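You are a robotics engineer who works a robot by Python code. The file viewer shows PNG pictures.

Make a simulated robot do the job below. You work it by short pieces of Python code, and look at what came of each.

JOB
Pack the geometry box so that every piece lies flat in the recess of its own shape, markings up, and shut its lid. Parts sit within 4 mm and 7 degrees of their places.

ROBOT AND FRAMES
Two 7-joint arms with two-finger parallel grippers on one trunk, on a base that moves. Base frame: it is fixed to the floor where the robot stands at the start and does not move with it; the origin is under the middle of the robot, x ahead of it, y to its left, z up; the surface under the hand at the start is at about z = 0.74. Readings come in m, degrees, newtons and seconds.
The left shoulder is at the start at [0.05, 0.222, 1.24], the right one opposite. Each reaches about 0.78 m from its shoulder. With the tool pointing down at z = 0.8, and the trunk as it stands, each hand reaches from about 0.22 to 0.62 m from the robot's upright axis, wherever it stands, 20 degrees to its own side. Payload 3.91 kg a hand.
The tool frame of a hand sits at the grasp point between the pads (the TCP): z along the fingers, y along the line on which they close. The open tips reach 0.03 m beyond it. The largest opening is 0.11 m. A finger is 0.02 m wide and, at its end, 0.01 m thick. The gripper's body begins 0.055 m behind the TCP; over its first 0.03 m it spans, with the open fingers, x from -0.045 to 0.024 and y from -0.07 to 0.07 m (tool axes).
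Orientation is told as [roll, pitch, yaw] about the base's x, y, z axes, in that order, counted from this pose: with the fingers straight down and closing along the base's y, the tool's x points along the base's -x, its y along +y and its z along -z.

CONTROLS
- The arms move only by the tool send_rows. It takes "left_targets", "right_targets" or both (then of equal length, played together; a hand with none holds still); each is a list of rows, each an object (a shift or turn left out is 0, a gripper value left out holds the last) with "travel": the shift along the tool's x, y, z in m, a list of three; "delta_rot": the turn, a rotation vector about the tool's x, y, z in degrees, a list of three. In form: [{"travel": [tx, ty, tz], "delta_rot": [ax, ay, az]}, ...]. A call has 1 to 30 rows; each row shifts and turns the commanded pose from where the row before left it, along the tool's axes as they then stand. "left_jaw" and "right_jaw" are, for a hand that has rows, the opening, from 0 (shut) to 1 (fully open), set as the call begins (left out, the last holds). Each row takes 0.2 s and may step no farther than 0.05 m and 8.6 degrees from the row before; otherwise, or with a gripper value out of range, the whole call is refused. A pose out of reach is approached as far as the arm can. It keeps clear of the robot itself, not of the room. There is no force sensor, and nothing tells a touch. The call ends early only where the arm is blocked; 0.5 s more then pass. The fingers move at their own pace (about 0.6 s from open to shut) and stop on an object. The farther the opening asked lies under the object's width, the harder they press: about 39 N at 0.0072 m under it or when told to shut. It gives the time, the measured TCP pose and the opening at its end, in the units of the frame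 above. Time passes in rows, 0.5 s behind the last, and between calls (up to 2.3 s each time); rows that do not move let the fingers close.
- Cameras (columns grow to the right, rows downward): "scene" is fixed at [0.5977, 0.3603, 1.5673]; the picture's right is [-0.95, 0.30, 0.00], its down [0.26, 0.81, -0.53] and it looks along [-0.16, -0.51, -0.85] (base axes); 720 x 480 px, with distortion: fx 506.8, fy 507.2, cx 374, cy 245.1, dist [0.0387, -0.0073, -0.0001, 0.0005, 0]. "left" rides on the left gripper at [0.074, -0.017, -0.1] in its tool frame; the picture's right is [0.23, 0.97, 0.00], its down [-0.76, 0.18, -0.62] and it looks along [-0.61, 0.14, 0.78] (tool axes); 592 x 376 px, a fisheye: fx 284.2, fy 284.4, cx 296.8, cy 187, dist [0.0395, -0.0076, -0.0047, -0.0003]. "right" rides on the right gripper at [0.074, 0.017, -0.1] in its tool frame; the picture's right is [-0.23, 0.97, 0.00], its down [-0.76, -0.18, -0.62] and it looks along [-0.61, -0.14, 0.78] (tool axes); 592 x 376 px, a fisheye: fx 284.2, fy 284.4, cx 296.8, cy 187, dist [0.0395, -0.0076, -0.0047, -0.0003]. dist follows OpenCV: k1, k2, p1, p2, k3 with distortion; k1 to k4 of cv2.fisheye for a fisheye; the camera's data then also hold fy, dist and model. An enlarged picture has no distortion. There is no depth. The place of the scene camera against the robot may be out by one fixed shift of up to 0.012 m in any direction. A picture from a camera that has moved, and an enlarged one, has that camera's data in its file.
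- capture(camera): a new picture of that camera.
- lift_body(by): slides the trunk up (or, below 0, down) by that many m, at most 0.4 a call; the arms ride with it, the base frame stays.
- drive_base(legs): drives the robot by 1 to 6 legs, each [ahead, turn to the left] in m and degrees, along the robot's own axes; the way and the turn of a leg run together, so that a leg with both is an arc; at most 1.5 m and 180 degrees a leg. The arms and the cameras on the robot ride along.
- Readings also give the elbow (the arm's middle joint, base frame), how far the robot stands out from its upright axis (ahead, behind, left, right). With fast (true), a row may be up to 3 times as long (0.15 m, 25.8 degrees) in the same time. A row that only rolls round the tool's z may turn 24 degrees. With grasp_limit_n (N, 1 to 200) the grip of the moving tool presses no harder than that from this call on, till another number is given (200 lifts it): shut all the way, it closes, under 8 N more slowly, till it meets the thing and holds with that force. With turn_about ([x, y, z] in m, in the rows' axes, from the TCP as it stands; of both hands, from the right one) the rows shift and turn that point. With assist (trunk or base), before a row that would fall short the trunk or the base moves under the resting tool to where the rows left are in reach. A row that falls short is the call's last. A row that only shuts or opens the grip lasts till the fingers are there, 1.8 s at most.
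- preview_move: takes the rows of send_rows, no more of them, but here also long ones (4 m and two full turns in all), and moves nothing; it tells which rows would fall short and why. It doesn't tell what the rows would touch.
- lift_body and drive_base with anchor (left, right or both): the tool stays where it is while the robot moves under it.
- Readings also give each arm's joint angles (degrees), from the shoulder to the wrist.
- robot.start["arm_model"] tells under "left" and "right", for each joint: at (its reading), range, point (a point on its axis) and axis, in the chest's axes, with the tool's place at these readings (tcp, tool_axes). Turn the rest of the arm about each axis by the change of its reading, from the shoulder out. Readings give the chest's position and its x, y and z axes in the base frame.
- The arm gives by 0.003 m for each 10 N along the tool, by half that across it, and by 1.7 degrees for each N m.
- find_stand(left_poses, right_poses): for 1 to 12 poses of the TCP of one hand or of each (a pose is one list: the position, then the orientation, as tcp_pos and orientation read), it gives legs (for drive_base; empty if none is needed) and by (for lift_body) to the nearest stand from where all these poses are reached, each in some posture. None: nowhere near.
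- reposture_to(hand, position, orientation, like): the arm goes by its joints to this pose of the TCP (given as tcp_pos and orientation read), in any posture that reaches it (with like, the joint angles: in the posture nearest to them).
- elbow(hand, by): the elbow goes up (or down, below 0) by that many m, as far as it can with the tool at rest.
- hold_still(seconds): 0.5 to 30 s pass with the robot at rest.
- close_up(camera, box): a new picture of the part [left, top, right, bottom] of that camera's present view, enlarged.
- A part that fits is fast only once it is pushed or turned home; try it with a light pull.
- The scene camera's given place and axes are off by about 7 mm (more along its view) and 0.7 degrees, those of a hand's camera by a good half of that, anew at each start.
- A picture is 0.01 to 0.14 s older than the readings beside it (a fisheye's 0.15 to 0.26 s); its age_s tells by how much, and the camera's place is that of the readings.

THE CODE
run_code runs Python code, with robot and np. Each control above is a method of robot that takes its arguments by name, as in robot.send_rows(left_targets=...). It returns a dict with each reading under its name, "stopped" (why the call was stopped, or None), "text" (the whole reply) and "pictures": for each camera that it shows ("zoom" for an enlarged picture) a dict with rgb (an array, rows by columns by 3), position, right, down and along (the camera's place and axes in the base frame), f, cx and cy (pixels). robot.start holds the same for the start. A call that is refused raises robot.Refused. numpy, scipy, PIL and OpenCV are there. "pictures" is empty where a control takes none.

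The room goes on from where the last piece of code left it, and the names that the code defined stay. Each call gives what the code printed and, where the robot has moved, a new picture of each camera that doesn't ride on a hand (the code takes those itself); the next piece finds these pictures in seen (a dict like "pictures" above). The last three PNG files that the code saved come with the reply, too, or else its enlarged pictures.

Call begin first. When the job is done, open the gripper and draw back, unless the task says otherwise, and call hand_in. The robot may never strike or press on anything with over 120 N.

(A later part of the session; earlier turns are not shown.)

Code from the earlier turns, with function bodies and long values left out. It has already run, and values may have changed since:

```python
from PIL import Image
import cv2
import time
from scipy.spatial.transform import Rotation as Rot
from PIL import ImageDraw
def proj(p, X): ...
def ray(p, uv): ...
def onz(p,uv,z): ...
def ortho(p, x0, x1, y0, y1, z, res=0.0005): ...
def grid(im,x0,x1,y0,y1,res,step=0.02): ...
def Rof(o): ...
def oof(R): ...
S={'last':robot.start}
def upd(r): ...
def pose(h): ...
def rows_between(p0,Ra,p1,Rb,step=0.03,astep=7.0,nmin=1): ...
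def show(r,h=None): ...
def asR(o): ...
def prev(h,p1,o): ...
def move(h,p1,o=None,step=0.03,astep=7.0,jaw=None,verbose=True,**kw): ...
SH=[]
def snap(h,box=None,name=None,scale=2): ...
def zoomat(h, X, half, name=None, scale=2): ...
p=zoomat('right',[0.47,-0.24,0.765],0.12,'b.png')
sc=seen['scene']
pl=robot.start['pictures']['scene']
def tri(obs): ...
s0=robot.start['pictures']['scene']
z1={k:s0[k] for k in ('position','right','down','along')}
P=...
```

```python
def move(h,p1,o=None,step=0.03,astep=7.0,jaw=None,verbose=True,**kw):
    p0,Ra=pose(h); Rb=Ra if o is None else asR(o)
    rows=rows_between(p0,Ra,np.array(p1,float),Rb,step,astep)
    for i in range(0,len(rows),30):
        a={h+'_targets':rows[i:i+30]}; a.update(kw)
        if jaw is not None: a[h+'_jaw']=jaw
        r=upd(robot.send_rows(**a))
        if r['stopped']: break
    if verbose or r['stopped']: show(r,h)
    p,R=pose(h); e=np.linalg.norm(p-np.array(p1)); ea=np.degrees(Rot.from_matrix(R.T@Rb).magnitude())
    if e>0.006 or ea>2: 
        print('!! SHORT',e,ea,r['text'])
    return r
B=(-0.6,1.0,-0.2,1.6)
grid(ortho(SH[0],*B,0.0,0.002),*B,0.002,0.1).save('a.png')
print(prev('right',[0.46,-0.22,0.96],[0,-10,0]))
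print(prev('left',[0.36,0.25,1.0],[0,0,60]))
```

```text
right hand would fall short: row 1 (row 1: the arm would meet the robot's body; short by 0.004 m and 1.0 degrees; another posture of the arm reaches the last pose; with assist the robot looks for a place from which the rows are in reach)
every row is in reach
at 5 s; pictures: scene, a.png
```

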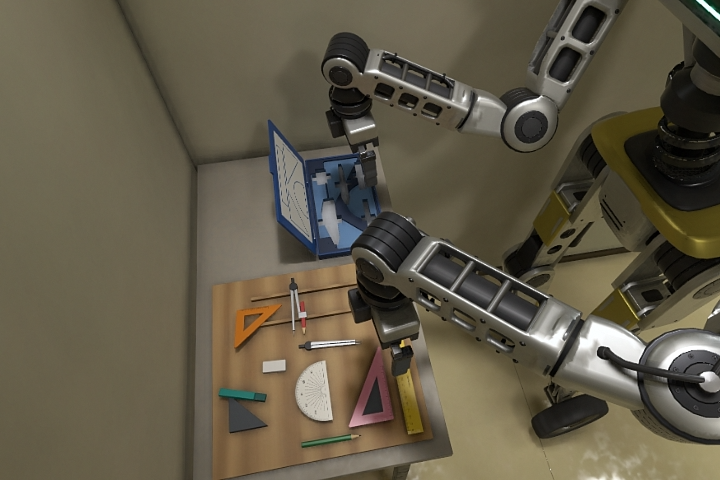

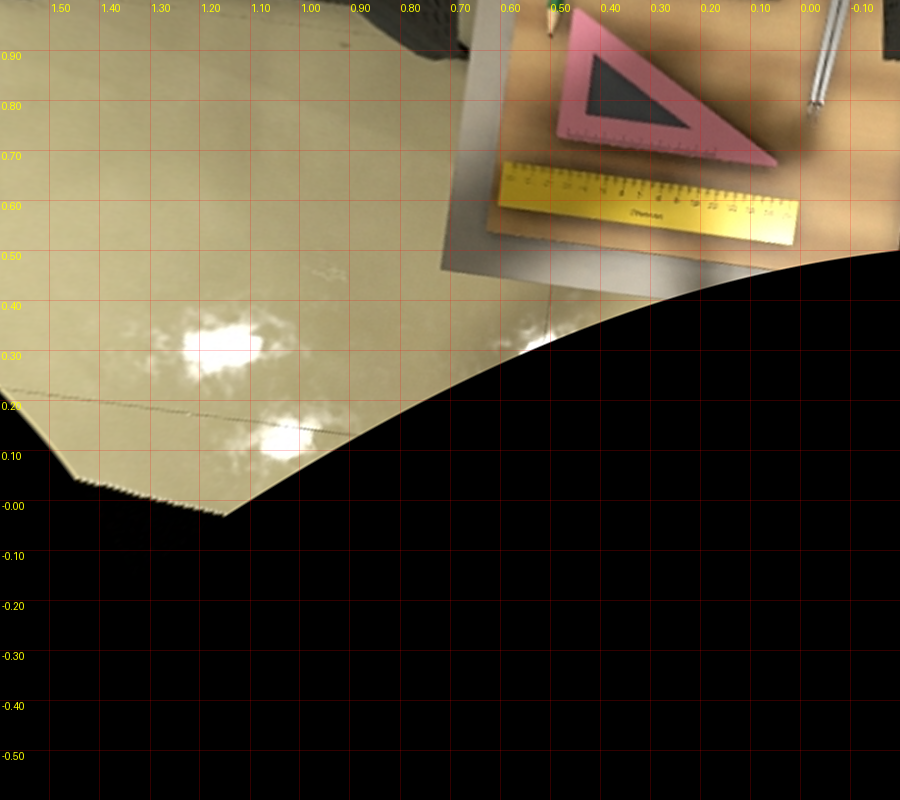

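```python
move('left',[0.36,0.25,1.0],[0,0,60])
move('left',[0.34,0.25,1.0],[0,0,130])
robot.hold_still(seconds=0.5)
p=snap('left',name='a.png',scale=1.5)
B=(-0.8,0.8,-0.2,1.6)
grid(ortho(p,*B,0.0,0.002),*B,0.002,0.1).save('b.png')
for t in ([0.46,-0.25,0.94],[0.49,-0.25,0.955]):
    print(prev('right',t,[0,0,0]))
```

```text
left [0.3604, 0.2506, 1.0006] [0.1, 0.0, 59.9] w 0.1102 q [64.4, 63.9, -71.1, 122.9, -101.4, 92.3, -63.2]
left [0.3392, 0.2492, 1.0005] [-0.1, 0.1, 130.1] w 0.1102 q [59.7, 65.8, -66.8, 127.9, -102.5, 93.3, 9.2]
right hand would fall short: row 2 (row 2: the arm would meet the robot's body; short by 0.008 m and 1.0 degrees; another posture of the arm reaches the last pose; with assist the robot looks for a place from which the rows are in reach)
every row is in reach
at 10 s; pictures: scene, a.png, b.png
```

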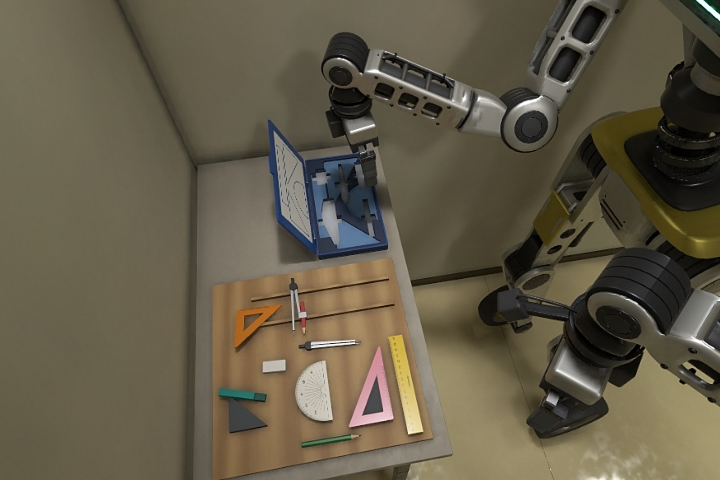

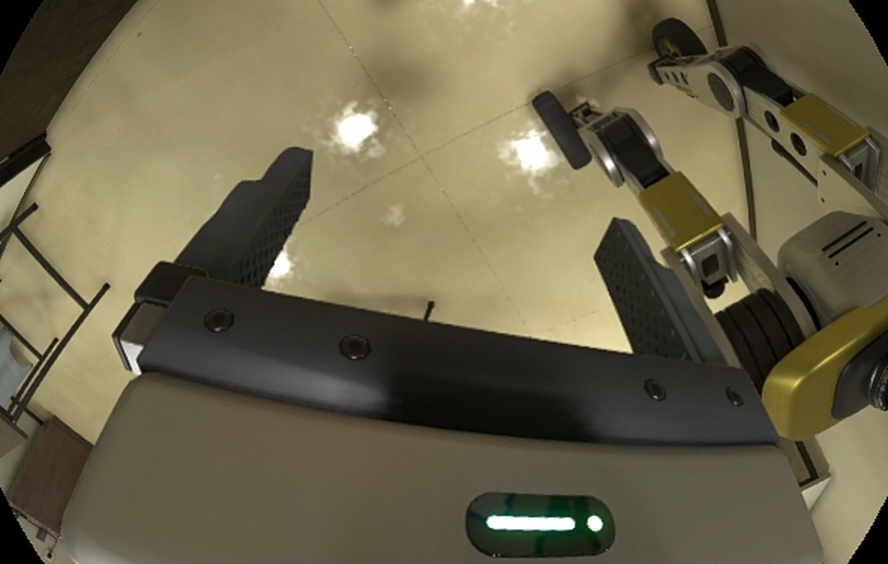

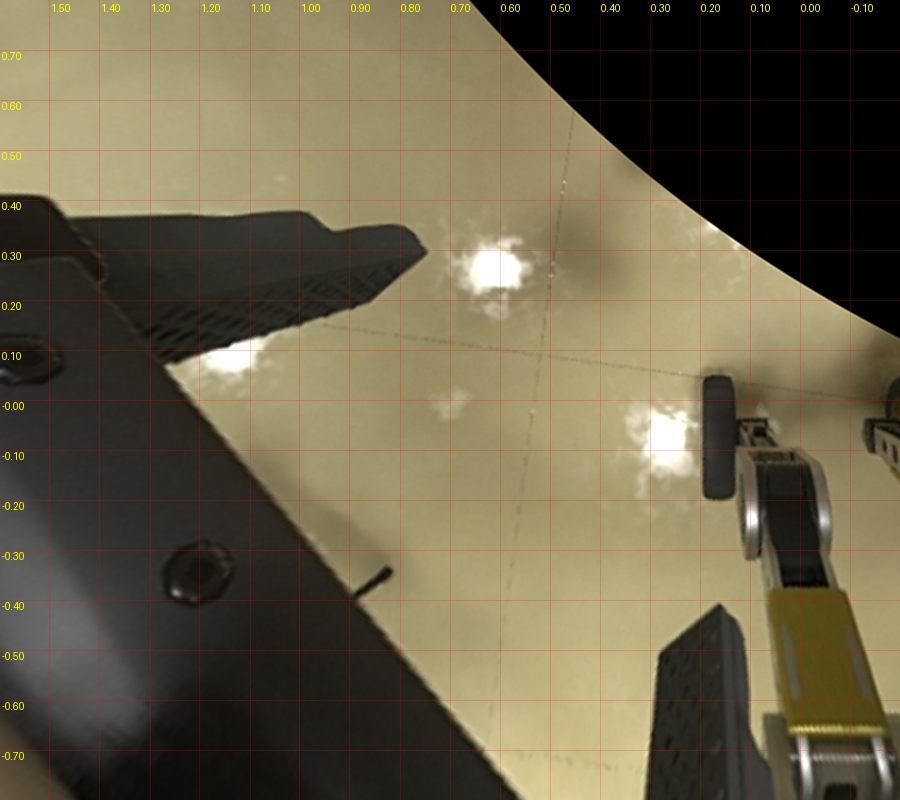

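```python
move('right',[0.49,-0.25,0.955],[0,0,0])
r=upd(robot.drive_base(legs=[[0.122,70.0]]))
print(r['text'])
```

```text
right [0.4932, -0.2532, 0.9543] [-0.4, 0.2, 0.0] w 0.11 q [40.9, -18.3, 27.3, 86.5, -34.9, -115.4, -27.5]
clock: 14.8
left_tcp_pos: [-0.0231, 0.4685, 1.0006]
left_orientation: [0.0, 0.2, -159.6]
left_grip_width: 0.1102
left_joint angles: [59.8, 65.6, -66.7, 127.8, -102.5, 93.5, 9.6]
left_elbow: [-0.305, 0.3947, 1.1769]
right_tcp_pos: [0.4974, 0.4429, 0.954]
right_orientation: [-0.3, 0.2, 70.0]
right_grip_width: 0.11
right_joint angles: [40.8, -18.3, 27.3, 86.6, -34.8, -115.3, -27.5]
right_elbow: [0.3076, 0.2513, 1.0349]
trunk travel left (down, up): [-0.482, 0.0]
robot x, y, heading: [0.0936, 0.0662, 70.2]
stands out: [0.539, 0.293, 0.552, 0.321]
chest position: [0.0931, 0.0654, 1.2393]
chest axes: [[0.3406, 0.9402, -0.0002], [-0.9402, 0.3406, 0.0001], [0.0001, 0.0001, 1.0]]
at 15 s; pictures: scene
```

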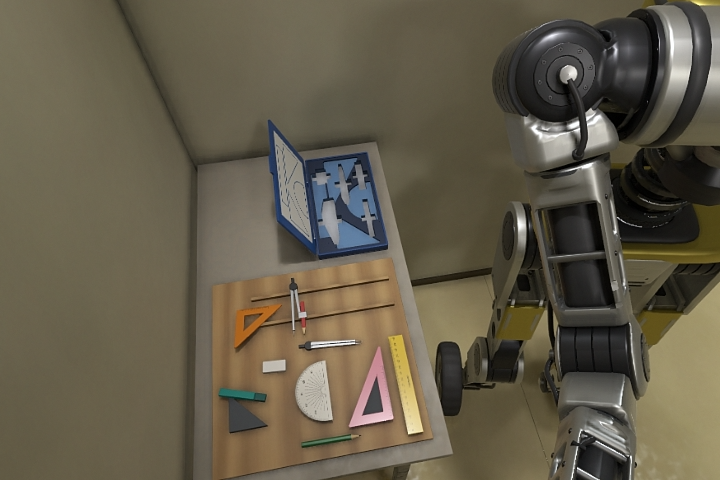

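```python
REF={}
REF['box']=snap('scene',[295,145,400,265],'a.png',1.6)
REF['all']=snap('scene',[190,110,470,480])
REF['lid']=snap('scene',[255,115,400,265])
for k,b in dict(orange=[222,290,312,355],teal=[210,375,290,440],compass=[270,270,370,355],mid=[255,335,365,425],front=[340,330,435,440],pencil=[290,405,380,465]).items():
    REF[k]=snap('scene',b)
r=upd(robot.drive_base(legs=[[0.095,0.0],[0.0,-45.0]]))
print(r['text'])
```

```text
clock: 18.2
left_tcp_pos: [0.3228, 0.526, 1.0022]
left_orientation: [-0.2, 0.2, 156.2]
left_grip_width: 0.1102
left_joint angles: [59.8, 65.6, -66.7, 127.7, -102.4, 93.5, 9.5]
left_elbow: [0.0706, 0.6653, 1.1791]
right_tcp_pos: [0.6778, 0.1424, 0.9534]
right_orientation: [-0.2, 0.1, 25.8]
right_grip_width: 0.11
right_joint angles: [40.7, -18.3, 27.3, 86.6, -34.7, -115.3, -27.5]
right_elbow: [0.411, 0.1387, 1.0348]
trunk travel left (down, up): [-0.482, 0.0]
robot x, y, heading: [0.1254, 0.1544, 25.6]
stands out: [0.539, 0.293, 0.552, 0.322]
chest position: [0.1262, 0.1547, 1.2398]
chest axes: [[0.8997, 0.4365, 0.0], [-0.4365, 0.8997, 0.0001], [0.0001, -0.0001, 1.0]]
at 18 s; pictures: scene, a.png
```

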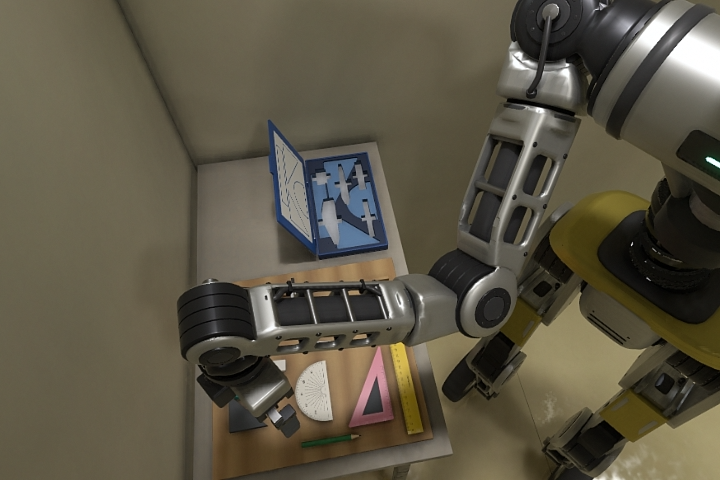

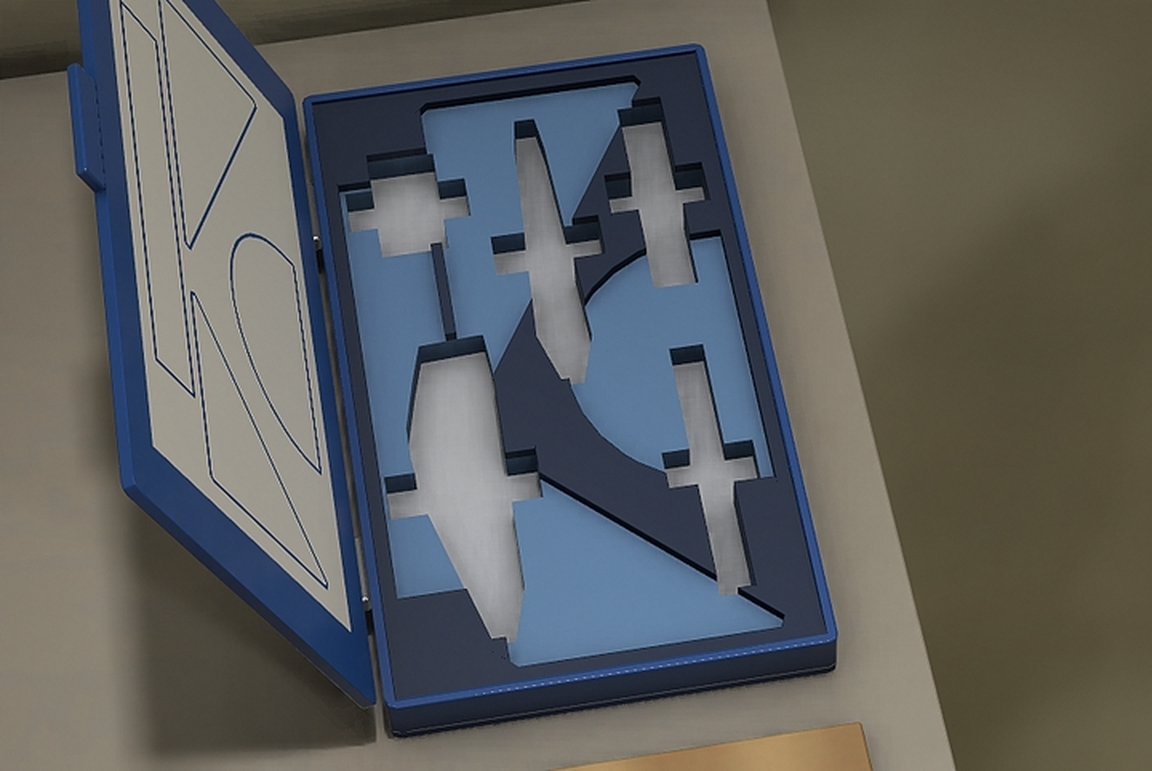

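```python
from scipy.optimize import least_squares
AM=robot.start['arm_model']
def chest(r=None):
    r=r or S['last']; return np.array(r['chest position']), np.array(r['chest axes']).T
def fk(h,q,r=None,pts=False):
    m=AM[h]; Rr=np.eye(3); t=np.zeros(3); P=[]
    for i in range(7):
        a=np.array(m['axis'][i]); a/=np.linalg.norm(a); c=np.array(m['point'][i])
        P.append(Rr@c+t)
        Ri=Rot.from_rotvec(a*np.radians(q[i]-m['at'][i])).as_matrix()
        t=t+Rr@(c-Ri@c); Rr=Rr@Ri
    cp,cR=chest(r)
    p=cp+cR@(Rr@np.array(m['tcp'])+t); R=cR@Rr@np.array(m['tool_axes']).T
    if pts: return p,R,np.array([cp+cR@x for x in P])
    return p,R
def ik(h,p,R,q0,w=0.0005,r=None):
    lo,hi=np.array(AM[h]['range']).T
    q0=np.clip(np.array(q0,float),lo+2.01,hi-2.01)
    def f(q):
        pp,RR=fk(h,q,r)
        return np.r_[(pp-p)*100,Rot.from_matrix(RR.T@R).as_rotvec()*20,(q-q0)*w]
    s=least_squares(f,q0,bounds=(lo+2,hi-2))
    return s.x,np.linalg.norm(s.fun[:6])
p,R=fk('right',S['last']['right_joint angles']); print(p,oof(R))
for tgt in ([0.58,0.02,0.95,0,0,0],[0.47,-0.25,0.80,0,0,-97],[0.47,-0.25,0.80,0,0,83],[0.73,0.07,0.77,0,0,-20],[0.47,0.13,0.77,0,0,83]):
  for q0 in ([50,40,60,100,-70,-90,0],[50,40,60,100,100,90,0],[50,40,-60,100,-70,-90,0]):
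    q,e=ik('right',np.array(tgt[:3]),Rof(tgt[3:]),q0)
    print(tgt,np.round(q),round(e,3),fk('right',q,pts=True)[2][3])
```

```text
[0.6783 0.1432 0.953 ] [-0.2345  0.165  25.8502]
[0.58, 0.02, 0.95, 0, 0, 0] [  20.  -21.   34.  120.  -34. -113.  -22.] 3.868 [0.3282 0.1125 0.9812]
[0.58, 0.02, 0.95, 0, 0, 0] [117. -21. 143. 119.  85.  42. 122.] 0.0 [0.4601 0.1756 1.3515]
[0.58, 0.02, 0.95, 0, 0, 0] [  10.   46.   -8.  119.   52. -113.   55.] 0.0 [ 0.411  -0.191   1.0387]
[0.47, -0.25, 0.8, 0, 0, -97] [ 45.   3. 113. 104. -42. -86.   5.] 0.0 [0.4659 0.0366 1.0247]
[0.47, -0.25, 0.8, 0, 0, -97] [ 81.  30. 140. 104. 113.  48. 157.] 0.0 [ 0.5595 -0.059   1.1871]
[0.47, -0.25, 0.8, 0, 0, -97] [  14.   -3.   86.  104.  -14. -102.   34.] 0.0 [0.3358 0.0025 0.9505]
[0.47, -0.25, 0.8, 0, 0, 83] [ -13.    5.   63.  104.   14. -102. -116.] 0.0 [ 0.2339 -0.0885  0.9508]
[0.47, -0.25, 0.8, 0, 0, 83] [ 47.   4. 115. 104. 136.  84.   3.] 0.0 [0.4751 0.0355 1.0333]
[0.47, -0.25, 0.8, 0, 0, 83] [ 25.  99. -96. 104.  75. -20. -42.] 0.001 [ 0.3863 -0.2963  1.2624]
[0.73, 0.07, 0.77, 0, 0, -20] [ 49. -10.  66.  50. -50. -74.   9.] 0.0 [0.4583 0.1067 1.0505]
[0.73, 0.07, 0.77, 0, 0, -20] [ 73. -10. 123.  58.  90.  49. 170.] 1.724 [0.5035 0.1328 1.144 ]
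[0.73, 0.07, 0.77, 0, 0, -20] [ 34.   9.  11.  50.   1. -85.  32.] 0.0 [0.4513 0.0113 1.007 ]
[0.47, 0.13, 0.77, 0, 0, 83] [-11.  -4.  -6. 108.  -6. -97. -52.] 0.0 [ 0.2225 -0.018   0.9451]
[0.47, 0.13, 0.77, 0, 0, 83] [ 80. -21. 145.  96. 108.  51.  35.] 8.755 [0.4733 0.1828 1.174 ]
[0.47, 0.13, 0.77, 0, 0, 83] [  7.  34. -45. 108.  28. -88. -10.] 0.0 [ 0.376  -0.1415  0.9881]
at 18 s; pictures: none, as the robot has not moved
```

```python
q,e=ik('right',np.array([0.60,0.08,0.96]),Rof([0,0,15]),[30,45,-45,105,75,-90,50]); print(q,e,fk('right',q,pts=True)[2][3])
qa=np.array(S['last']['right_joint angles'])
for t in np.linspace(0,1,7):
    p,R,P=fk('right',qa+(q-qa)*t,pts=True); print(p,np.round(oof(R)),P[3])
```

```text
[  38.5436   54.8398  -43.5989  112.4344   65.1992 -100.4595   54.5397] 1.570727806501598e-05 [ 0.4835 -0.1805  1.106 ]
[0.6783 0.1432 0.953 ] [-0.  0. 26.] [0.4108 0.1399 1.035 ]
[0.7284 0.1289 1.0048] [ -3. -15.  21.] [0.4426 0.0905 1.0263]
[0.7488 0.1308 1.0457] [ -4. -25.  20.] [0.4672 0.0367 1.026 ]
[0.7421 0.1406 1.0604] [ -3. -29.  21.] [ 0.4841 -0.0193  1.0341]
[0.7129 0.1435 1.0436] [ -1. -26.  23.] [ 0.4926 -0.0756  1.0505]
[0.6649 0.1251 1.0038] [  1. -16.  21.] [ 0.4924 -0.1301  1.0746]
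[0.6  0.08 0.96] [ 0.  0. 15.] [ 0.4835 -0.1805  1.106 ]
at 18 s; pictures: none, as the robot has not moved
```

```python
def ik_el(h,p,R,q0,el):
    lo,hi=np.array(AM[h]['range']).T
    q0=np.clip(np.array(q0,float),lo+2.01,hi-2.01)
    def f(q):
        pp,RR,P=fk(h,q,pts=True)
        return np.r_[(pp-p)*1000,Rot.from_matrix(RR.T@R).as_rotvec()*200,(P[3]-el)*1.0]
    s=least_squares(f,q0,bounds=(lo+2,hi-2))
    return s.x,np.linalg.norm(s.fun[:6])
steps=[]; q0=qa
for tp,o,el in [([0.65,0.10,0.91],[0,-5,20],[0.42,0.03,0.98]),([0.63,0.09,0.91],[0,-5,20],[0.45,-0.10,1.0]),([0.60,0.08,0.92],[0,0,15],[0.48,-0.2,1.12])]:
    q,e=ik_el('right',np.array(tp),Rof(o),q0,np.array(el)); print(np.round(q),e)
    for t in (0.33,0.66,1):
        p,R,P=fk('right',q0+(q-q0)*t,pts=True); print('   ',p,np.round(oof(R)),P[3])
    steps.append((tp,o,q)); q0=q
```

```text
[  25.  -12.   21.   99.  -20. -113.  -19.] 0.0002362586004216225
    [0.671  0.1271 0.9365] [-0. -2. 23.] [0.3994 0.1229 1.0155]
    [0.6617 0.1127 0.9223] [-0. -3. 21.] [0.3862 0.1049 0.9978]
    [0.65 0.1  0.91] [-0. -5. 20.] [0.3709 0.0854 0.9818]
[  23.  -16.   25.  105.  -25. -113.  -25.] 0.0006104715304259046
    [0.6438 0.0971 0.9102] [ 0. -5. 20.] [0.3644 0.0907 0.9816]
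    [0.6373 0.0938 0.9102] [ 0. -5. 20.] [0.3579 0.0961 0.9817]
    [0.63 0.09 0.91] [-0. -5. 20.] [0.3512 0.1015 0.982 ]
[  21.  -21.   27.  110.  -31. -113.  -25.] 18.39921195543487
    [0.6224 0.0868 0.9096] [-1. -5. 18.] [0.3445 0.1064 0.9823]
    [0.6145 0.0833 0.9093] [-1. -4. 17.] [0.3377 0.1112 0.9829]
    [0.606  0.0795 0.909 ] [-2. -3. 15.] [0.3308 0.1161 0.9837]
at 18 s; pictures: none, as the robot has not moved
```

```python
steps=[]; q0=qa
for tp,o,el in [([0.66,0.11,0.93],[0,-25,20],[0.40,0.0,0.96]),([0.65,0.10,0.93],[0,-20,20],[0.46,-0.15,1.04]),([0.60,0.08,0.93],[0,0,15],[0.48,-0.2,1.12])]:
    q,e=ik_el('right',np.array(tp),Rof(o),q0,np.array(el)); print(np.round(q),e)
    for t in (0.33,0.66,1):
        p,R,P=fk('right',q0+(q-q0)*t,pts=True); print('   ',p,np.round(oof(R)),P[3])
    steps.append((tp,o,q)); q0=q
```

```text
[  12.    6.    4.  112.    4. -100.    3.] 6.493336600191706e-05
    [0.6914 0.1106 0.9425] [ -3. -10.  20.] [0.4    0.0922 0.9985]
    [0.6876 0.0993 0.9376] [ -3. -19.  18.] [0.3814 0.0399 0.9713]
    [0.66 0.11 0.93] [ -0. -25.  20.] [ 0.3568 -0.0167  0.9551]
[ 21.  44. -27. 112.  38. -91.  40.] 2.8889454194864835e-05
    [0.67   0.126  0.9492] [  0. -28.  22.] [ 0.3934 -0.0662  0.9725]
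    [0.6646 0.1255 0.9474] [  0. -26.  23.] [ 0.4228 -0.1149  1.0017]
    [0.65 0.1  0.93] [ -0. -20.  20.] [ 0.4431 -0.1624  1.0423]
[ 43.  57. -55. 110.  66. -92.  56.] 2.2383418938182846e-05
    [0.6335 0.1056 0.9305] [  1. -14.  20.] [ 0.463  -0.1685  1.0668]
    [0.6169 0.0982 0.9299] [ 1. -7. 19.] [ 0.4777 -0.1762  1.0926]
    [0.6  0.08 0.93] [ 0. -0. 15.] [ 0.4874 -0.1858  1.1194]
at 18 s; pictures: none, as the robot has not moved
```

```python
for tp,o,q in steps:
    r=upd(robot.reposture_to(hand='right',position=tp,orientation=o,like=[float(x) for x in q])); show(r,'right'); print(r['right_elbow'])
    if r['stopped']: break
robot.hold_still(seconds=0.5)
p=snap('right',name='a.png')
```

```text
right [0.6595, 0.1104, 0.9283] [-0.1, -25.0, 19.8] w 0.11 q [12.3, 6.0, 3.8, 111.9, 4.1, -99.5, 3.8]
[0.3554, -0.0189, 0.9563]
right [0.6489, 0.0993, 0.93] [0.1, -20.0, 19.8] w 0.11 q [21.1, 44.0, -27.0, 111.9, 37.3, -90.6, 39.9]
[0.4415, -0.1608, 1.0429]
right [0.599, 0.0795, 0.9305] [-0.1, 0.0, 15.2] w 0.11 q [40.8, 56.6, -52.5, 110.0, 64.7, -92.6, 54.9]
[0.4846, -0.1876, 1.1148]
at 23 s; pictures: scene, a.png
```

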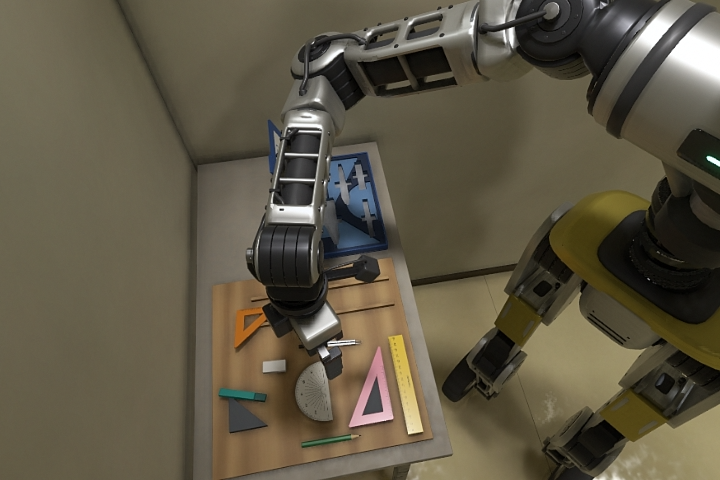

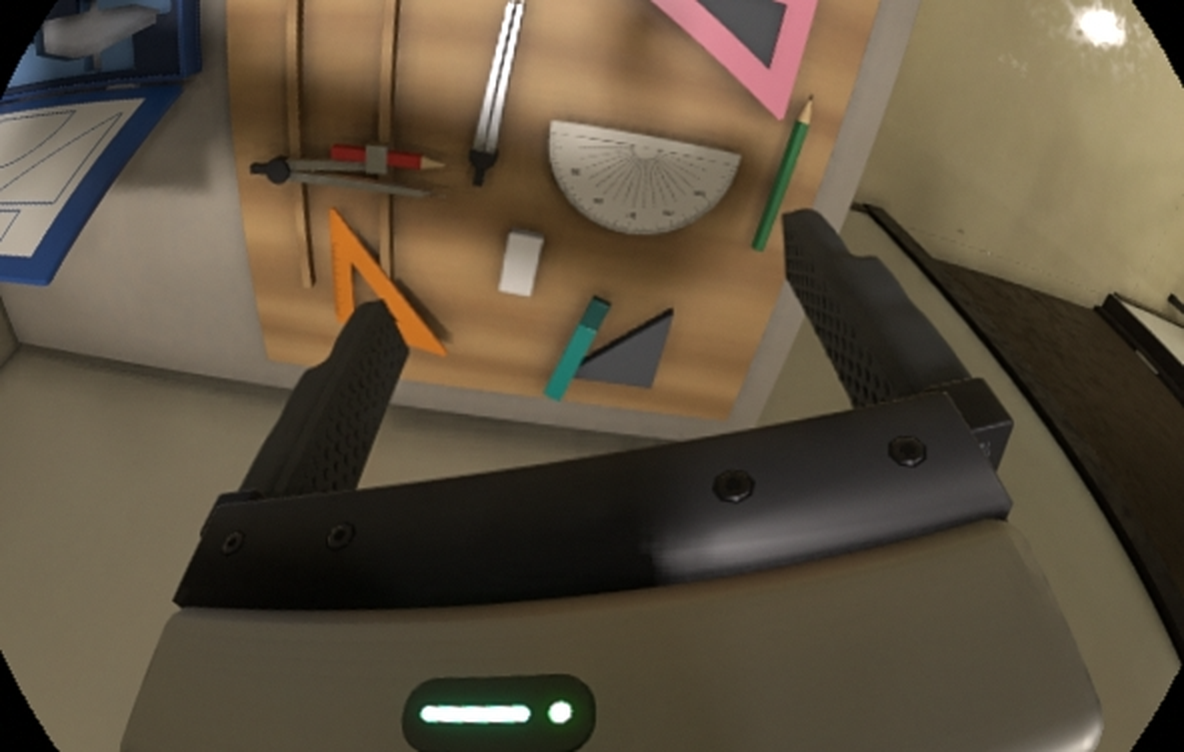

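```python
MASK=np.zeros((376,592),np.uint8)
for poly in ([(195,520),(238,485),(294,365),(355,294),(394,295),(418,350),(368,490)],[(775,205),(812,200),(886,250),(970,372),(1022,415),(1022,520),(845,415),(778,283)],[(195,490),(600,448),(955,384),(1022,415),(1110,700),(1110,752),(110,752)]):
    cv2.fillPoly(MASK,[np.round(np.array(poly)/2).astype(np.int32)],1)
V=[]
def view(h,centers,half=0.06,settle=True,full=None):
    if settle: upd(robot.hold_still(seconds=0.5))
    f=snap(h); v={'id':len(V),'hand':h,'fish':f,'tiles':[],'tcp':f['tcp'],'R':f['R'],'w':S['last'][h+'_grip_width']}
    for X in centers:
        X=np.array(X,float); c=proj(f,X)[0]; d=np.linalg.norm(X-f['position']); w=max(50,half/d*f['f'])
        if not(-20<c[0]<612 and -30<c[1]<290): continue
        box=[max(0,c[0]-w),max(0,c[1]-w),min(592,c[0]+w),min(376,c[1]+w)]
        if box[3]-box[1]<20 or box[2]-box[0]<20: continue
        try: t=snap(h,np.round(box))
        except robot.Refused as e: print(e); continue
        v['tiles'].append(t)
    V.append(v); return v
BOARD=[[0.62,0.105,0.735],[0.475,0.09,0.735],[0.485,0.18,0.735],[0.53,0.13,0.735],[0.72,0.08,0.735],[0.69,-0.04,0.735],[0.61,-0.05,0.735],[0.58,0.03,0.735],[0.61,0.18,0.735]]
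t0=time.time()
view('right',BOARD)
for tp,o in [([0.62,0.10,0.87],[0,0,-25]),([0.60,0.12,0.88],[0,0,-80]),([0.54,0.10,0.87],[0,0,-40]),([0.50,0.10,0.87],[0,0,10]),([0.56,0.10,0.87],[0,0,55]),([0.56,0.10,0.88],[0,0,100])]:
    r=move('right',tp,o); print(r['right_elbow'])
    v=view('right',BOARD); print(v['id'],len(v['tiles']),time.time()-t0)
```

```text
right [0.6207, 0.0999, 0.8688] [-0.3, -0.1, -24.8] w 0.11 q [36.8, 47.5, -51.9, 97.5, 56.7, -88.9, 89.3]
[0.4831, -0.1525, 1.0762]
1 7 26.901289701461792
right [0.5999, 0.121, 0.881] [0.0, 0.0, -80.2] w 0.11 q [31.2, 41.9, -43.6, 101.9, 50.9, -96.4, 146.1]
[0.4689, -0.1334, 1.051]
2 9 43.981531381607056
right [0.5405, 0.1, 0.8706] [-0.1, -0.4, -40.1] w 0.11 q [26.9, 50.2, -50.4, 114.9, 51.4, -91.5, 116.3]
[0.456, -0.1761, 1.0684]
3 8 61.144352436065674
right [0.499, 0.0989, 0.8679] [0.1, 0.0, 10.3] w 0.11 q [30.3, 54.1, -60.8, 122.1, 51.7, -87.5, 75.4]
[0.4599, -0.1855, 1.0823]
4 9 80.87021517753601
right [0.5599, 0.1, 0.8708] [0.5, -0.1, 55.1] w 0.11 q [39.9, 54.2, -64.2, 110.9, 58.9, -83.8, 22.5]
[0.4841, -0.1791, 1.1009]
5 9 100.75339198112488
right [0.5594, 0.0993, 0.8795] [0.0, 0.2, 100.4] w 0.11 q [45.7, 55.6, -70.5, 112.0, 60.9, -82.4, -20.3]
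[0.496, -0.1731, 1.1208]
6 7 117.26086783409119
at 38 s; pictures: scene, 135_zoom.png, 136_zoom.png, 137_zoom.png
```

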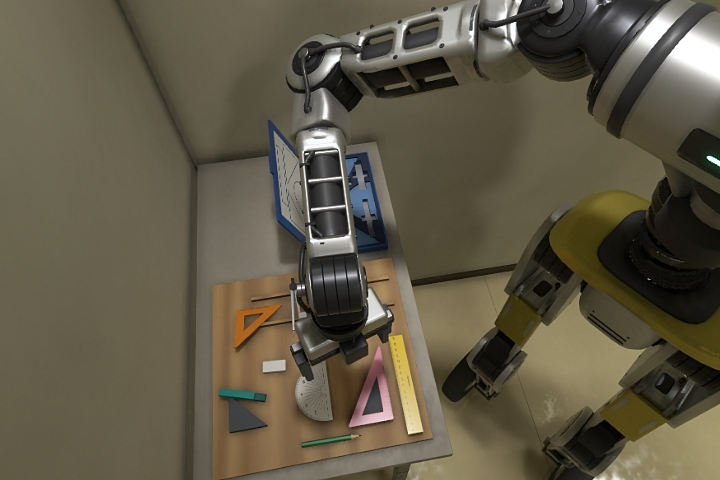

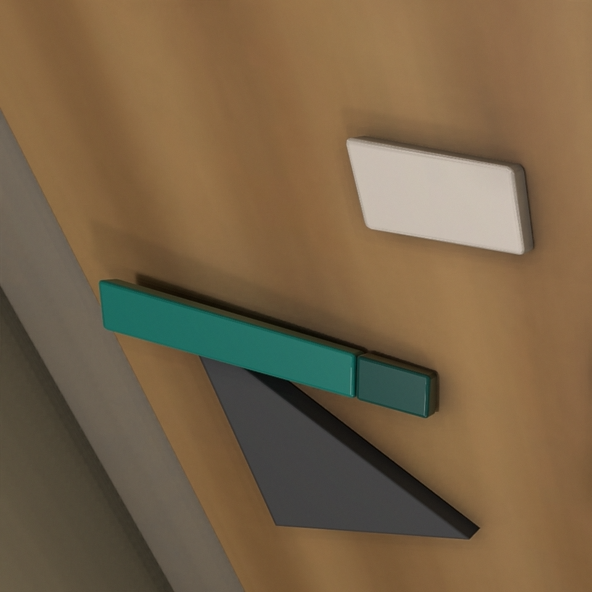

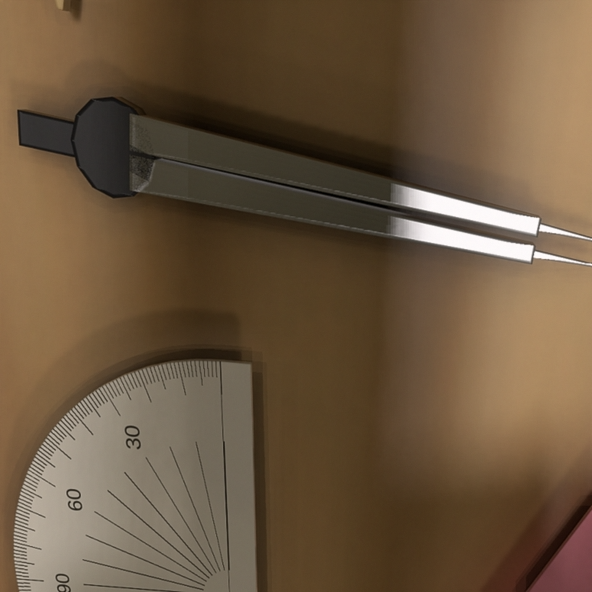

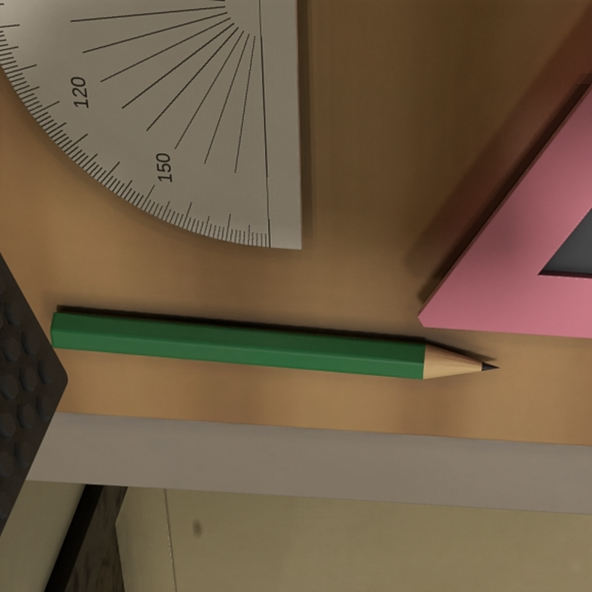

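```python
CAL={'right':np.zeros(6),'left':np.zeros(6),'scene':np.zeros(6)}   # dt (m, camera axes), rotvec (rad, camera axes)
def axes_of(p):
    C=np.c_[p['right'],p['down'],p['along']]; U,_,Vt=np.linalg.svd(C); return U@Vt
def campose(p,cal=None,dv=None):
    cal=CAL[p['hand']] if cal is None else cal
    C=axes_of(p); c=p['position']+C@cal[:3]; C=C@Rot.from_rotvec(cal[3:]).as_matrix()
    if dv is not None:
        Rv=Rot.from_rotvec(dv[3:]).as_matrix(); c=p['tcp']+dv[:3]+Rv@(c-p['tcp']); C=Rv@C
    return c,C
def fix(p,dv=None):
    c,C=campose(p,None,dv); q=dict(p); q.update(position=c,right=C[:,0],down=C[:,1],along=C[:,2]); return q
def mosaic(v,B,z,res,usefish=True,mask=True):
    x0,x1,y0,y1=B
    xs=x1-res*np.arange(int(round((x1-x0)/res))); ys=y1-res*np.arange(int(round((y1-y0)/res)))
    Y,X=np.meshgrid(ys,xs); Z=z(X,Y) if callable(z) else np.full(X.shape,z)
    return sample(v,np.stack([X,Y,Z],-1),usefish,mask)
def sample(v,P3,usefish=True,mask=True):
    sh=P3.shape[:2]; P=P3.reshape(-1,3); dv=v.get('dv')
    out=np.zeros(sh+(3,),np.uint8); best=np.zeros(sh)
    f=fix(v['fish'],dv); uvf=proj(f,P).astype(np.float32).reshape(sh+(2,))
    if usefish: out=cv2.remap(f['rgb'],uvf[...,0],uvf[...,1],cv2.INTER_CUBIC)
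    for t in v['tiles']:
        t=fix(t,dv); uv=proj(t,P).astype(np.float32).reshape(sh+(2,)); H,W=t['rgb'].shape[:2]
        m=np.minimum(np.minimum(uv[...,0],W-1-uv[...,0]),np.minimum(uv[...,1],H-1-uv[...,1]))
        m=np.where((m>2)&(((P-t['position'])@t['along']).reshape(sh)>0),np.minimum(m,40)*t['f']+m,0); sel=m>best
        if sel.any():
            im=cv2.remap(t['rgb'],uv[...,0],uv[...,1],cv2.INTER_CUBIC); out[sel]=im[sel]; best[sel]=m[sel]
    ok=best>0
    if mask and v['hand']=='right':
        ok&=cv2.remap(MASK,uvf[...,0],uvf[...,1],cv2.INTER_NEAREST)==0
    return out,ok
BB=(0.43,0.79,-0.12,0.24)
ims=[]
for v in V:
    im,ok=mosaic(v,BB,0.735,0.0008); im[~ok]//=3; ims.append(im)
ims.append(np.zeros_like(ims[0]))
Image.fromarray(np.vstack([np.hstack(ims[:4]),np.hstack(ims[4:8])])).save('a.png')
```

```text
at 38 s; pictures: a.png
```

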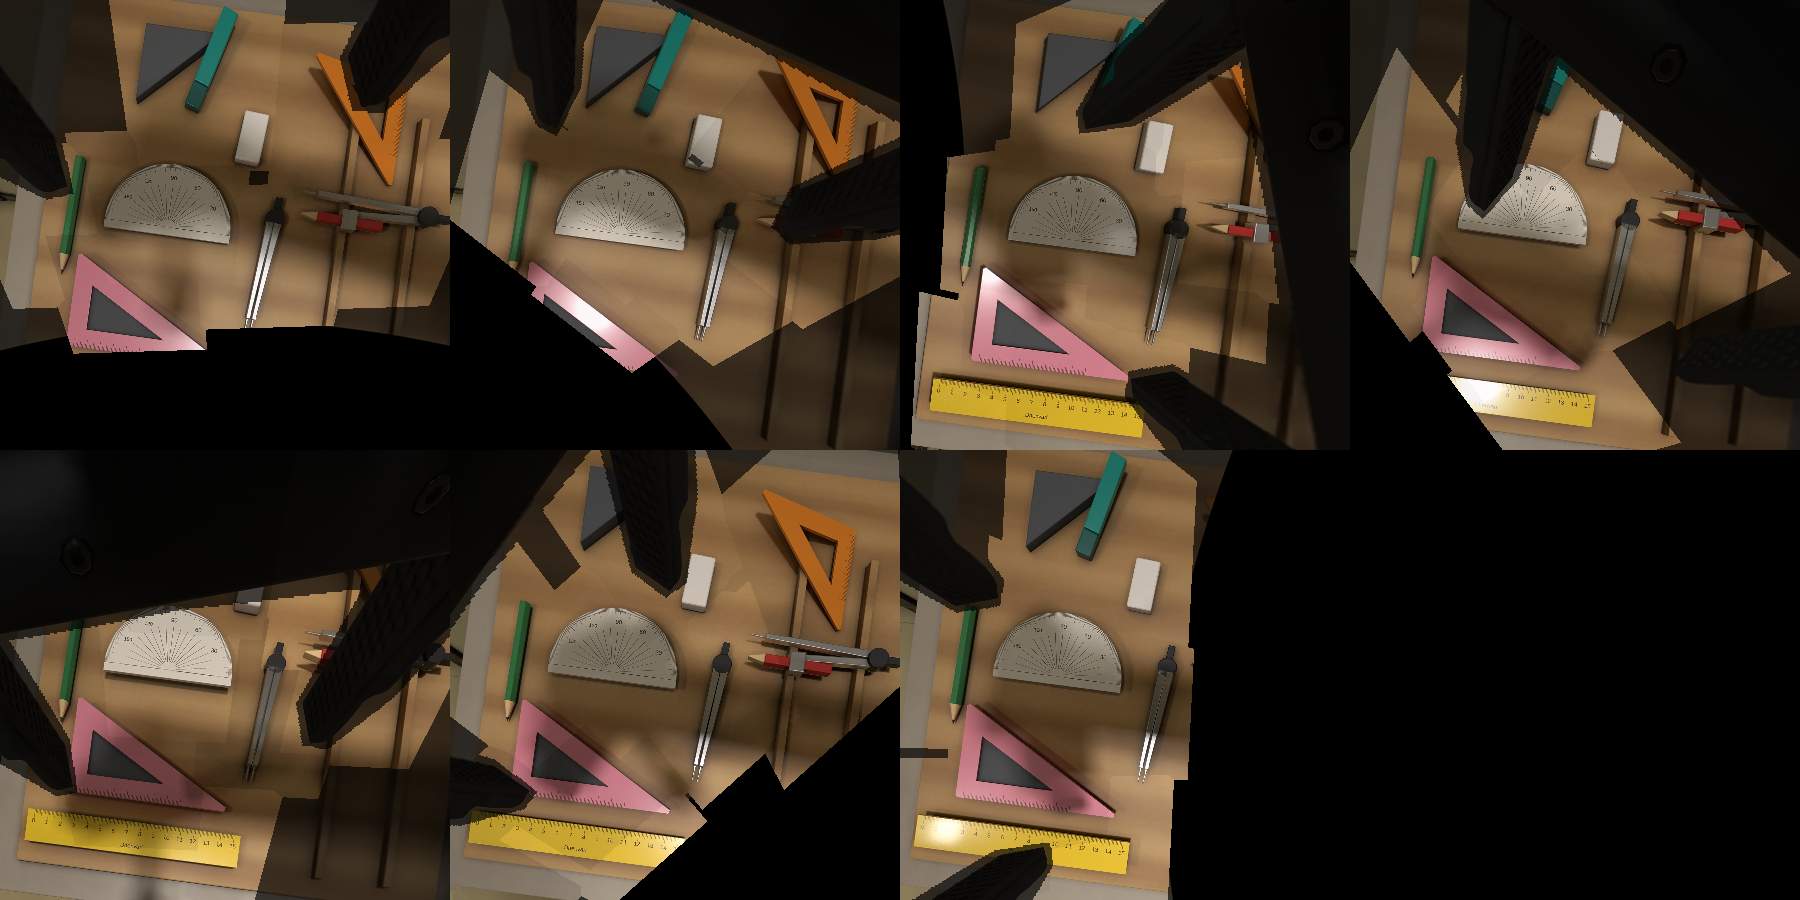

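```python
from scipy.sparse import lil_matrix
def prep(im):
    g=np.log(cv2.cvtColor(im,cv2.COLOR_RGB2GRAY).astype(np.float32)+10)
    g=cv2.GaussianBlur(g,(0,0),0.8)-cv2.GaussianBlur(g,(0,0),12)
    return g
def tracks_ncc(views,B,z,res,pts,search,half=16,thr=0.75):
    # pts: list of (x,y); returns observations (track, view id, camera-frame direction)
    M={}
    for v in views:
        im,ok=mosaic(v,B,z,res,usefish=False); M[v['id']]=(prep(im),ok,campose(v['fish'],None,v.get('dv')))
    obs=[]; s=int(search/res); k=0
    for (x,y,ref) in pts:
        r=int(round((B[1]-x)/res)); c=int(round((B[3]-y)/res)); g,ok,_=M[ref]
        if r-half-s<0 or c-half-s<0 or r+half+s+1>g.shape[0] or c+half+s+1>g.shape[1]: continue
        if not ok[r-half:r+half+1,c-half:c+half+1].all(): continue
        T=g[r-half:r+half+1,c-half:c+half+1]; o=[]
        for vid,(g2,ok2,(cc,C)) in M.items():
            N=cv2.matchTemplate(g2[r-half-s:r+half+s+1,c-half-s:c+half+s+1],T,cv2.TM_CCOEFF_NORMED)
            i,j=np.unravel_index(np.argmax(N),N.shape)
            if N[i,j]<thr or not(0<i<2*s and 0<j<2*s): continue
            if not ok2[r-s+i-half:r-s+i+half+1,c-s+j-half:c-s+j+half+1].all(): continue
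            di=0.5*(N[i-1,j]-N[i+1,j])/(N[i-1,j]-2*N[i,j]+N[i+1,j]); dj=0.5*(N[i,j-1]-N[i,j+1])/(N[i,j-1]-2*N[i,j]+N[i,j+1])
            xx=B[1]-(r-s+i+di)*res; yy=B[3]-(c-s+j+dj)*res
            zz=z(xx,yy) if callable(z) else z
            d=C.T@(np.array([xx,yy,zz])-cc); o.append((vid,d/np.linalg.norm(d)))
        if len(o)>=3: obs.append(o)
    return obs
def corners(v,B,z,res,n=60,mind=0.008):
    im,ok=mosaic(v,B,z,res,usefish=False); g=prep(im)
    m=cv2.erode(ok.astype(np.uint8),np.ones((41,41),np.uint8))
    c=cv2.goodFeaturesToTrack(g,n,0.02,mind/res,mask=m,blockSize=15)
    return [] if c is None else [(B[1]-r*res,B[3]-cc*res,v['id']) for cc,r in c.reshape(-1,2)]
def bundle(tr,hands=('right',),verbose=True,sig=0.0006):
    vids=sorted({a for t in tr for a,_ in t}); vi={a:i for i,a in enumerate(vids)}
    X0=[]
    for t in tr:
        A=np.zeros((3,3)); b=np.zeros(3)
        for a,d in t:
            c,C=campose(V[a]['fish'],None,V[a].get('dv')); w=C@d; Mx=np.eye(3)-np.outer(w,w); A+=Mx; b+=Mx@c
        X0.append(np.linalg.solve(A,b))
    X=np.array(X0); ti=np.array([i for i,t in enumerate(tr) for _ in t]); vv=np.array([vi[a] for t in tr for a,_ in t]); D=np.array([d for t in tr for _,d in t])
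    nh=len(hands); nv=len(vids)
    x=np.r_[np.concatenate([CAL[h] for h in hands]),np.concatenate([V[a].get('dv',np.zeros(6)) if V[a].get('dv') is not None else np.zeros(6) for a in vids])]
    def poses(x):
        cs=[];Cs=[]
        for i,a in enumerate(vids):
            h=V[a]['hand']; cal=x[6*hands.index(h):6*hands.index(h)+6] if h in hands else CAL[h]
            c,C=campose(V[a]['fish'],cal,None if h=='scene' else x[6*nh+6*i:6*nh+6*i+6]); cs.append(c);Cs.append(C)
        return np.array(cs),np.array(Cs)
    Wt=np.ones(len(D))
    def solve_pts(cs,Cs):
        w=np.einsum('nij,nj->ni',Cs[vv],D); Mx=(np.eye(3)-w[:,:,None]*w[:,None,:])*(Wt**2)[:,None,None]
        A=np.zeros((len(tr),3,3)); b=np.zeros((len(tr),3)); np.add.at(A,ti,Mx); np.add.at(b,ti,np.einsum('nij,nj->ni',Mx,cs[vv]))
        X=np.linalg.solve(A+1e-12*np.eye(3),b[...,None])[...,0]
        e=X[ti]-cs[vv]; rg=np.linalg.norm(e,axis=1); e=e-w*np.sum(e*w,1)[:,None]
        return X,e/rg[:,None]
    pri=np.r_[np.tile([0.004]*3+[0.007]*3,nh),np.tile([0.0003]*3+[0.0017]*3,nv)]
    def f(x):
        X,e=solve_pts(*poses(x)); return np.r_[(e*Wt[:,None]).ravel()/sig,x/pri]
    for it,sc in enumerate([0.01,0.005,0.002,0.001,0.0006,0.0005,0.0005]):
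        X,e=solve_pts(*poses(x)); n=np.linalg.norm(e,axis=1); Wt=1/np.sqrt(1+(n/sc)**2)/(1+(n/(3*sc))**2)
        s=least_squares(f,x,x_scale=pri,max_nfev=8); x=s.x
    X,e=solve_pts(*poses(x)); n=np.linalg.norm(e,axis=1)
    for i,h in enumerate(hands): CAL[h]=x[6*i:6*i+6].copy()
    for i,a in enumerate(vids):
        if V[a]['hand']!='scene': V[a]['dv']=x[6*nh+6*i:6*nh+6*i+6].copy()
    if verbose:
        sd=np.sqrt(np.diag(np.linalg.inv(s.jac.T@s.jac)))
        print('tracks',len(tr),'obs',len(n),'median mrad',np.median(n)*1000,'inl',(n<0.001).mean())
        for i,h in enumerate(hands): print(h,CAL[h][:3]*1000,np.degrees(CAL[h][3:]),'sd',sd[6*i:6*i+3]*1000,np.degrees(sd[6*i+3:6*i+6]))
        for a in vids:
            if V[a]['hand']!='scene': print(a,(vv==vi[a]).sum(),np.round(V[a]['dv'][:3]*1000,2),np.round(np.degrees(V[a]['dv'][3:]),2))
    err=np.zeros(len(tr)); np.maximum.at(err,ti,n)
    return X,err
res=0.00025
pts=corners(V[0],BB,0.735,res)+corners(V[2],BB,0.735,res)+corners(V[5],BB,0.735,res)
tr=tracks_ncc(V,BB,0.735,res,pts,0.014,half=24,thr=0.7)
X,err=bundle(tr)
```

```text
tracks 126 obs 580 median mrad 0.2043493549393784 inl 0.756896551724138
right [ 2.8911 -1.6477  0.6137] [-0.1322  0.2113 -0.2258] sd [0.3706 2.4892 3.1049] [0.0648 0.1249 0.1418]
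0 90 [-0.81  0.36  0.61] [0.05 0.15 0.33]
1 64 [ 0.35 -0.83 -0.62] [-0.1  -0.02 -0.08]
2 92 [0.1  0.49 0.22] [ 0.06 -0.01 -0.07]
3 67 [ 0.15  0.12 -0.55] [-0.01  0.01 -0.06]
4 60 [ 0.5  -0.45  0.36] [-0.03 -0.08 -0.11]
5 103 [-0.39  0.09 -0.06] [0.06 0.03 0.  ]
6 104 [0.1  0.22 0.04] [ 0.04 -0.02 -0.  ]
at 38 s; pictures: none, as the robot has not moved
```

```python
B2=[[0.62,0.105,0.735],[0.475,0.13,0.735],[0.53,0.13,0.735],[0.72,0.08,0.735],[0.69,-0.04,0.735],[0.60,-0.02,0.735]]
for tp,o in [([0.58,0.10,0.85],[0,25,10]),([0.60,0.10,0.86],[25,0,0]),([0.60,0.10,0.87],[0,-22,0]),([0.58,0.06,0.86],[-25,5,0]),([0.68,0.04,0.84],[0,15,0]),([0.68,0.0,0.85],[0,0,-70]),([0.68,0.0,0.85],[0,0,70])]:
    print(prev('right',tp,o))
    r=move('right',tp,o); print(r['right_elbow'])
    v=view('right',B2); print(v['id'],len(v['tiles']))
Image.fromarray(v['fish']['rgb']).save('a.png')
```

```text
every row is in reach
right [0.5814, 0.1, 0.8501] [0.1, 24.9, 9.7] w 0.11 q [43.6, 42.3, -60.5, 81.5, 77.3, -97.1, 48.8]
[0.5008, -0.121, 1.0802]
7 5
every row is in reach
right [0.5993, 0.1011, 0.8623] [24.7, -0.1, -0.2] w 0.11 q [24.6, 60.3, -48.1, 103.9, 72.2, -57.6, 56.1]
[0.4478, -0.2191, 1.0989]
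8 5
every row is in reach
right [0.5991, 0.0989, 0.8677] [0.2, -22.1, 0.1] w 0.11 q [30.4, 52.5, -59.1, 115.0, 29.9, -82.1, 82.3]
[0.4633, -0.1823, 1.0776]
9 4
every row is in reach
right [0.5812, 0.061, 0.8601] [-24.9, 4.8, -0.3] w 0.11 q [41.2, 42.8, -63.2, 95.8, 52.1, -109.2, 71.0]
[0.492, -0.1252, 1.0742]
10 5
every row is in reach
right [0.6818, 0.0397, 0.8404] [0.4, 15.2, 0.1] w 0.11 q [43.5, 43.2, -50.7, 65.1, 69.2, -91.6, 38.2]
[0.501, -0.1228, 1.0821]
11 4
every row is in reach
right [0.678, -0.0009, 0.8485] [0.1, -0.2, -70.0] w 0.11 q [30.0, 54.0, -41.4, 85.3, 59.6, -82.7, 114.8]
[0.466, -0.1887, 1.0877]
12 3
every row is in reach
right [0.6827, 0.0013, 0.8522] [-0.1, 0.0, 70.0] w 0.11 q [39.2, 58.1, -55.8, 84.9, 66.3, -77.0, -22.5]
[0.4802, -0.1916, 1.1145]
13 6
at 57 s; pictures: scene, a.png
```

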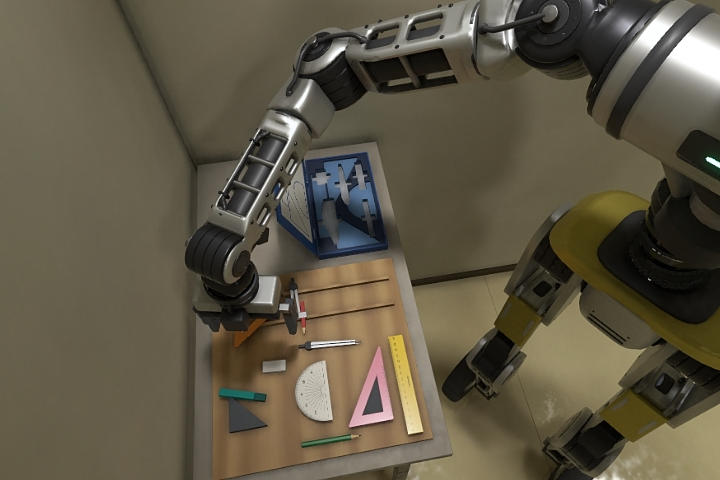

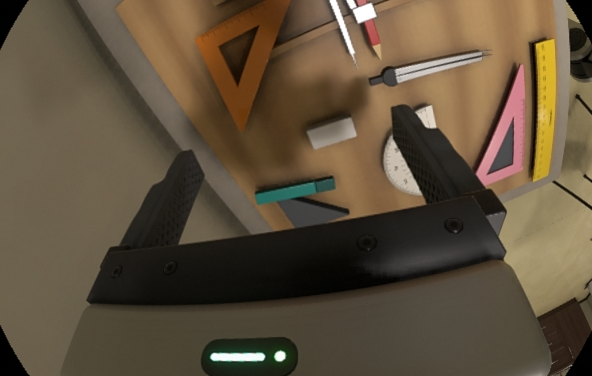

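```python
pts=corners(V[0],BB,0.735,res)+corners(V[2],BB,0.735,res)+corners(V[5],BB,0.735,res)+corners(V[11],BB,0.735,res)+corners(V[12],BB,0.735,res,n=20)
tr=tracks_ncc(V,BB,0.735,res,pts,0.008,half=20,thr=0.75)
X,err=bundle(tr)
def plotpts(v,B,z,res,X,sel):
    im,ok=mosaic(v,B,z,res); I=Image.fromarray(im); d=ImageDraw.Draw(I)
    for x in X[sel]:
        r=(B[1]-x[0])/res; c=(B[3]-x[1])/res; d.ellipse([c-2,r-2,c+2,r+2],fill=(255,0,0)); d.text((c+3,r),'%.1f'%(x[2]*1000-700),fill=(0,255,255))
    return I
plotpts(V[5],BB,0.735,0.0003,X,err<0.0012).save('a.png')
```

```text
tracks 209 obs 1167 median mrad 0.324061668931562 inl 0.6443873179091688
right [ 3.815   2.5463 -3.6216] [-0.0462 -0.0993  0.0326] sd [0.2176 0.305  0.3715] [0.0541 0.0598 0.069 ]
0 126 [-1.03  0.27  0.6 ] [-0.03  0.15  0.35]
1 94 [ 0.27 -1.25 -0.79] [-0.12  0.01 -0.03]
2 110 [0.26 0.38 0.2 ] [ 0.04 -0.02  0.03]
3 70 [ 0.03  0.21 -0.48] [ 0.   -0.   -0.02]
4 46 [ 0.42 -0.32  0.37] [ 0.   -0.08 -0.08]
5 135 [-0.35 -0.21 -0.04] [0.06 0.08 0.01]
6 119 [ 0.41 -0.02  0.17] [-0.02  0.06 -0.01]
7 97 [ 0.28 -0.32 -1.27] [-0.08 -0.05  0.03]
8 75 [0.2  0.75 0.31] [ 0.05  0.01 -0.04]
9 35 [-0.26 -0.06  0.82] [ 0.02  0.01 -0.14]
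10 63 [-0.27  0.5   0.9 ] [-0.01 -0.05 -0.04]
11 83 [ 0.05 -0.26 -0.31] [-0.01 -0.07  0.02]
12 52 [ 0.16  0.21 -0.57] [ 0.1  -0.04  0.  ]
13 62 [-0.17  0.13  0.08] [-0.   -0.06 -0.03]
at 57 s; pictures: a.png
```

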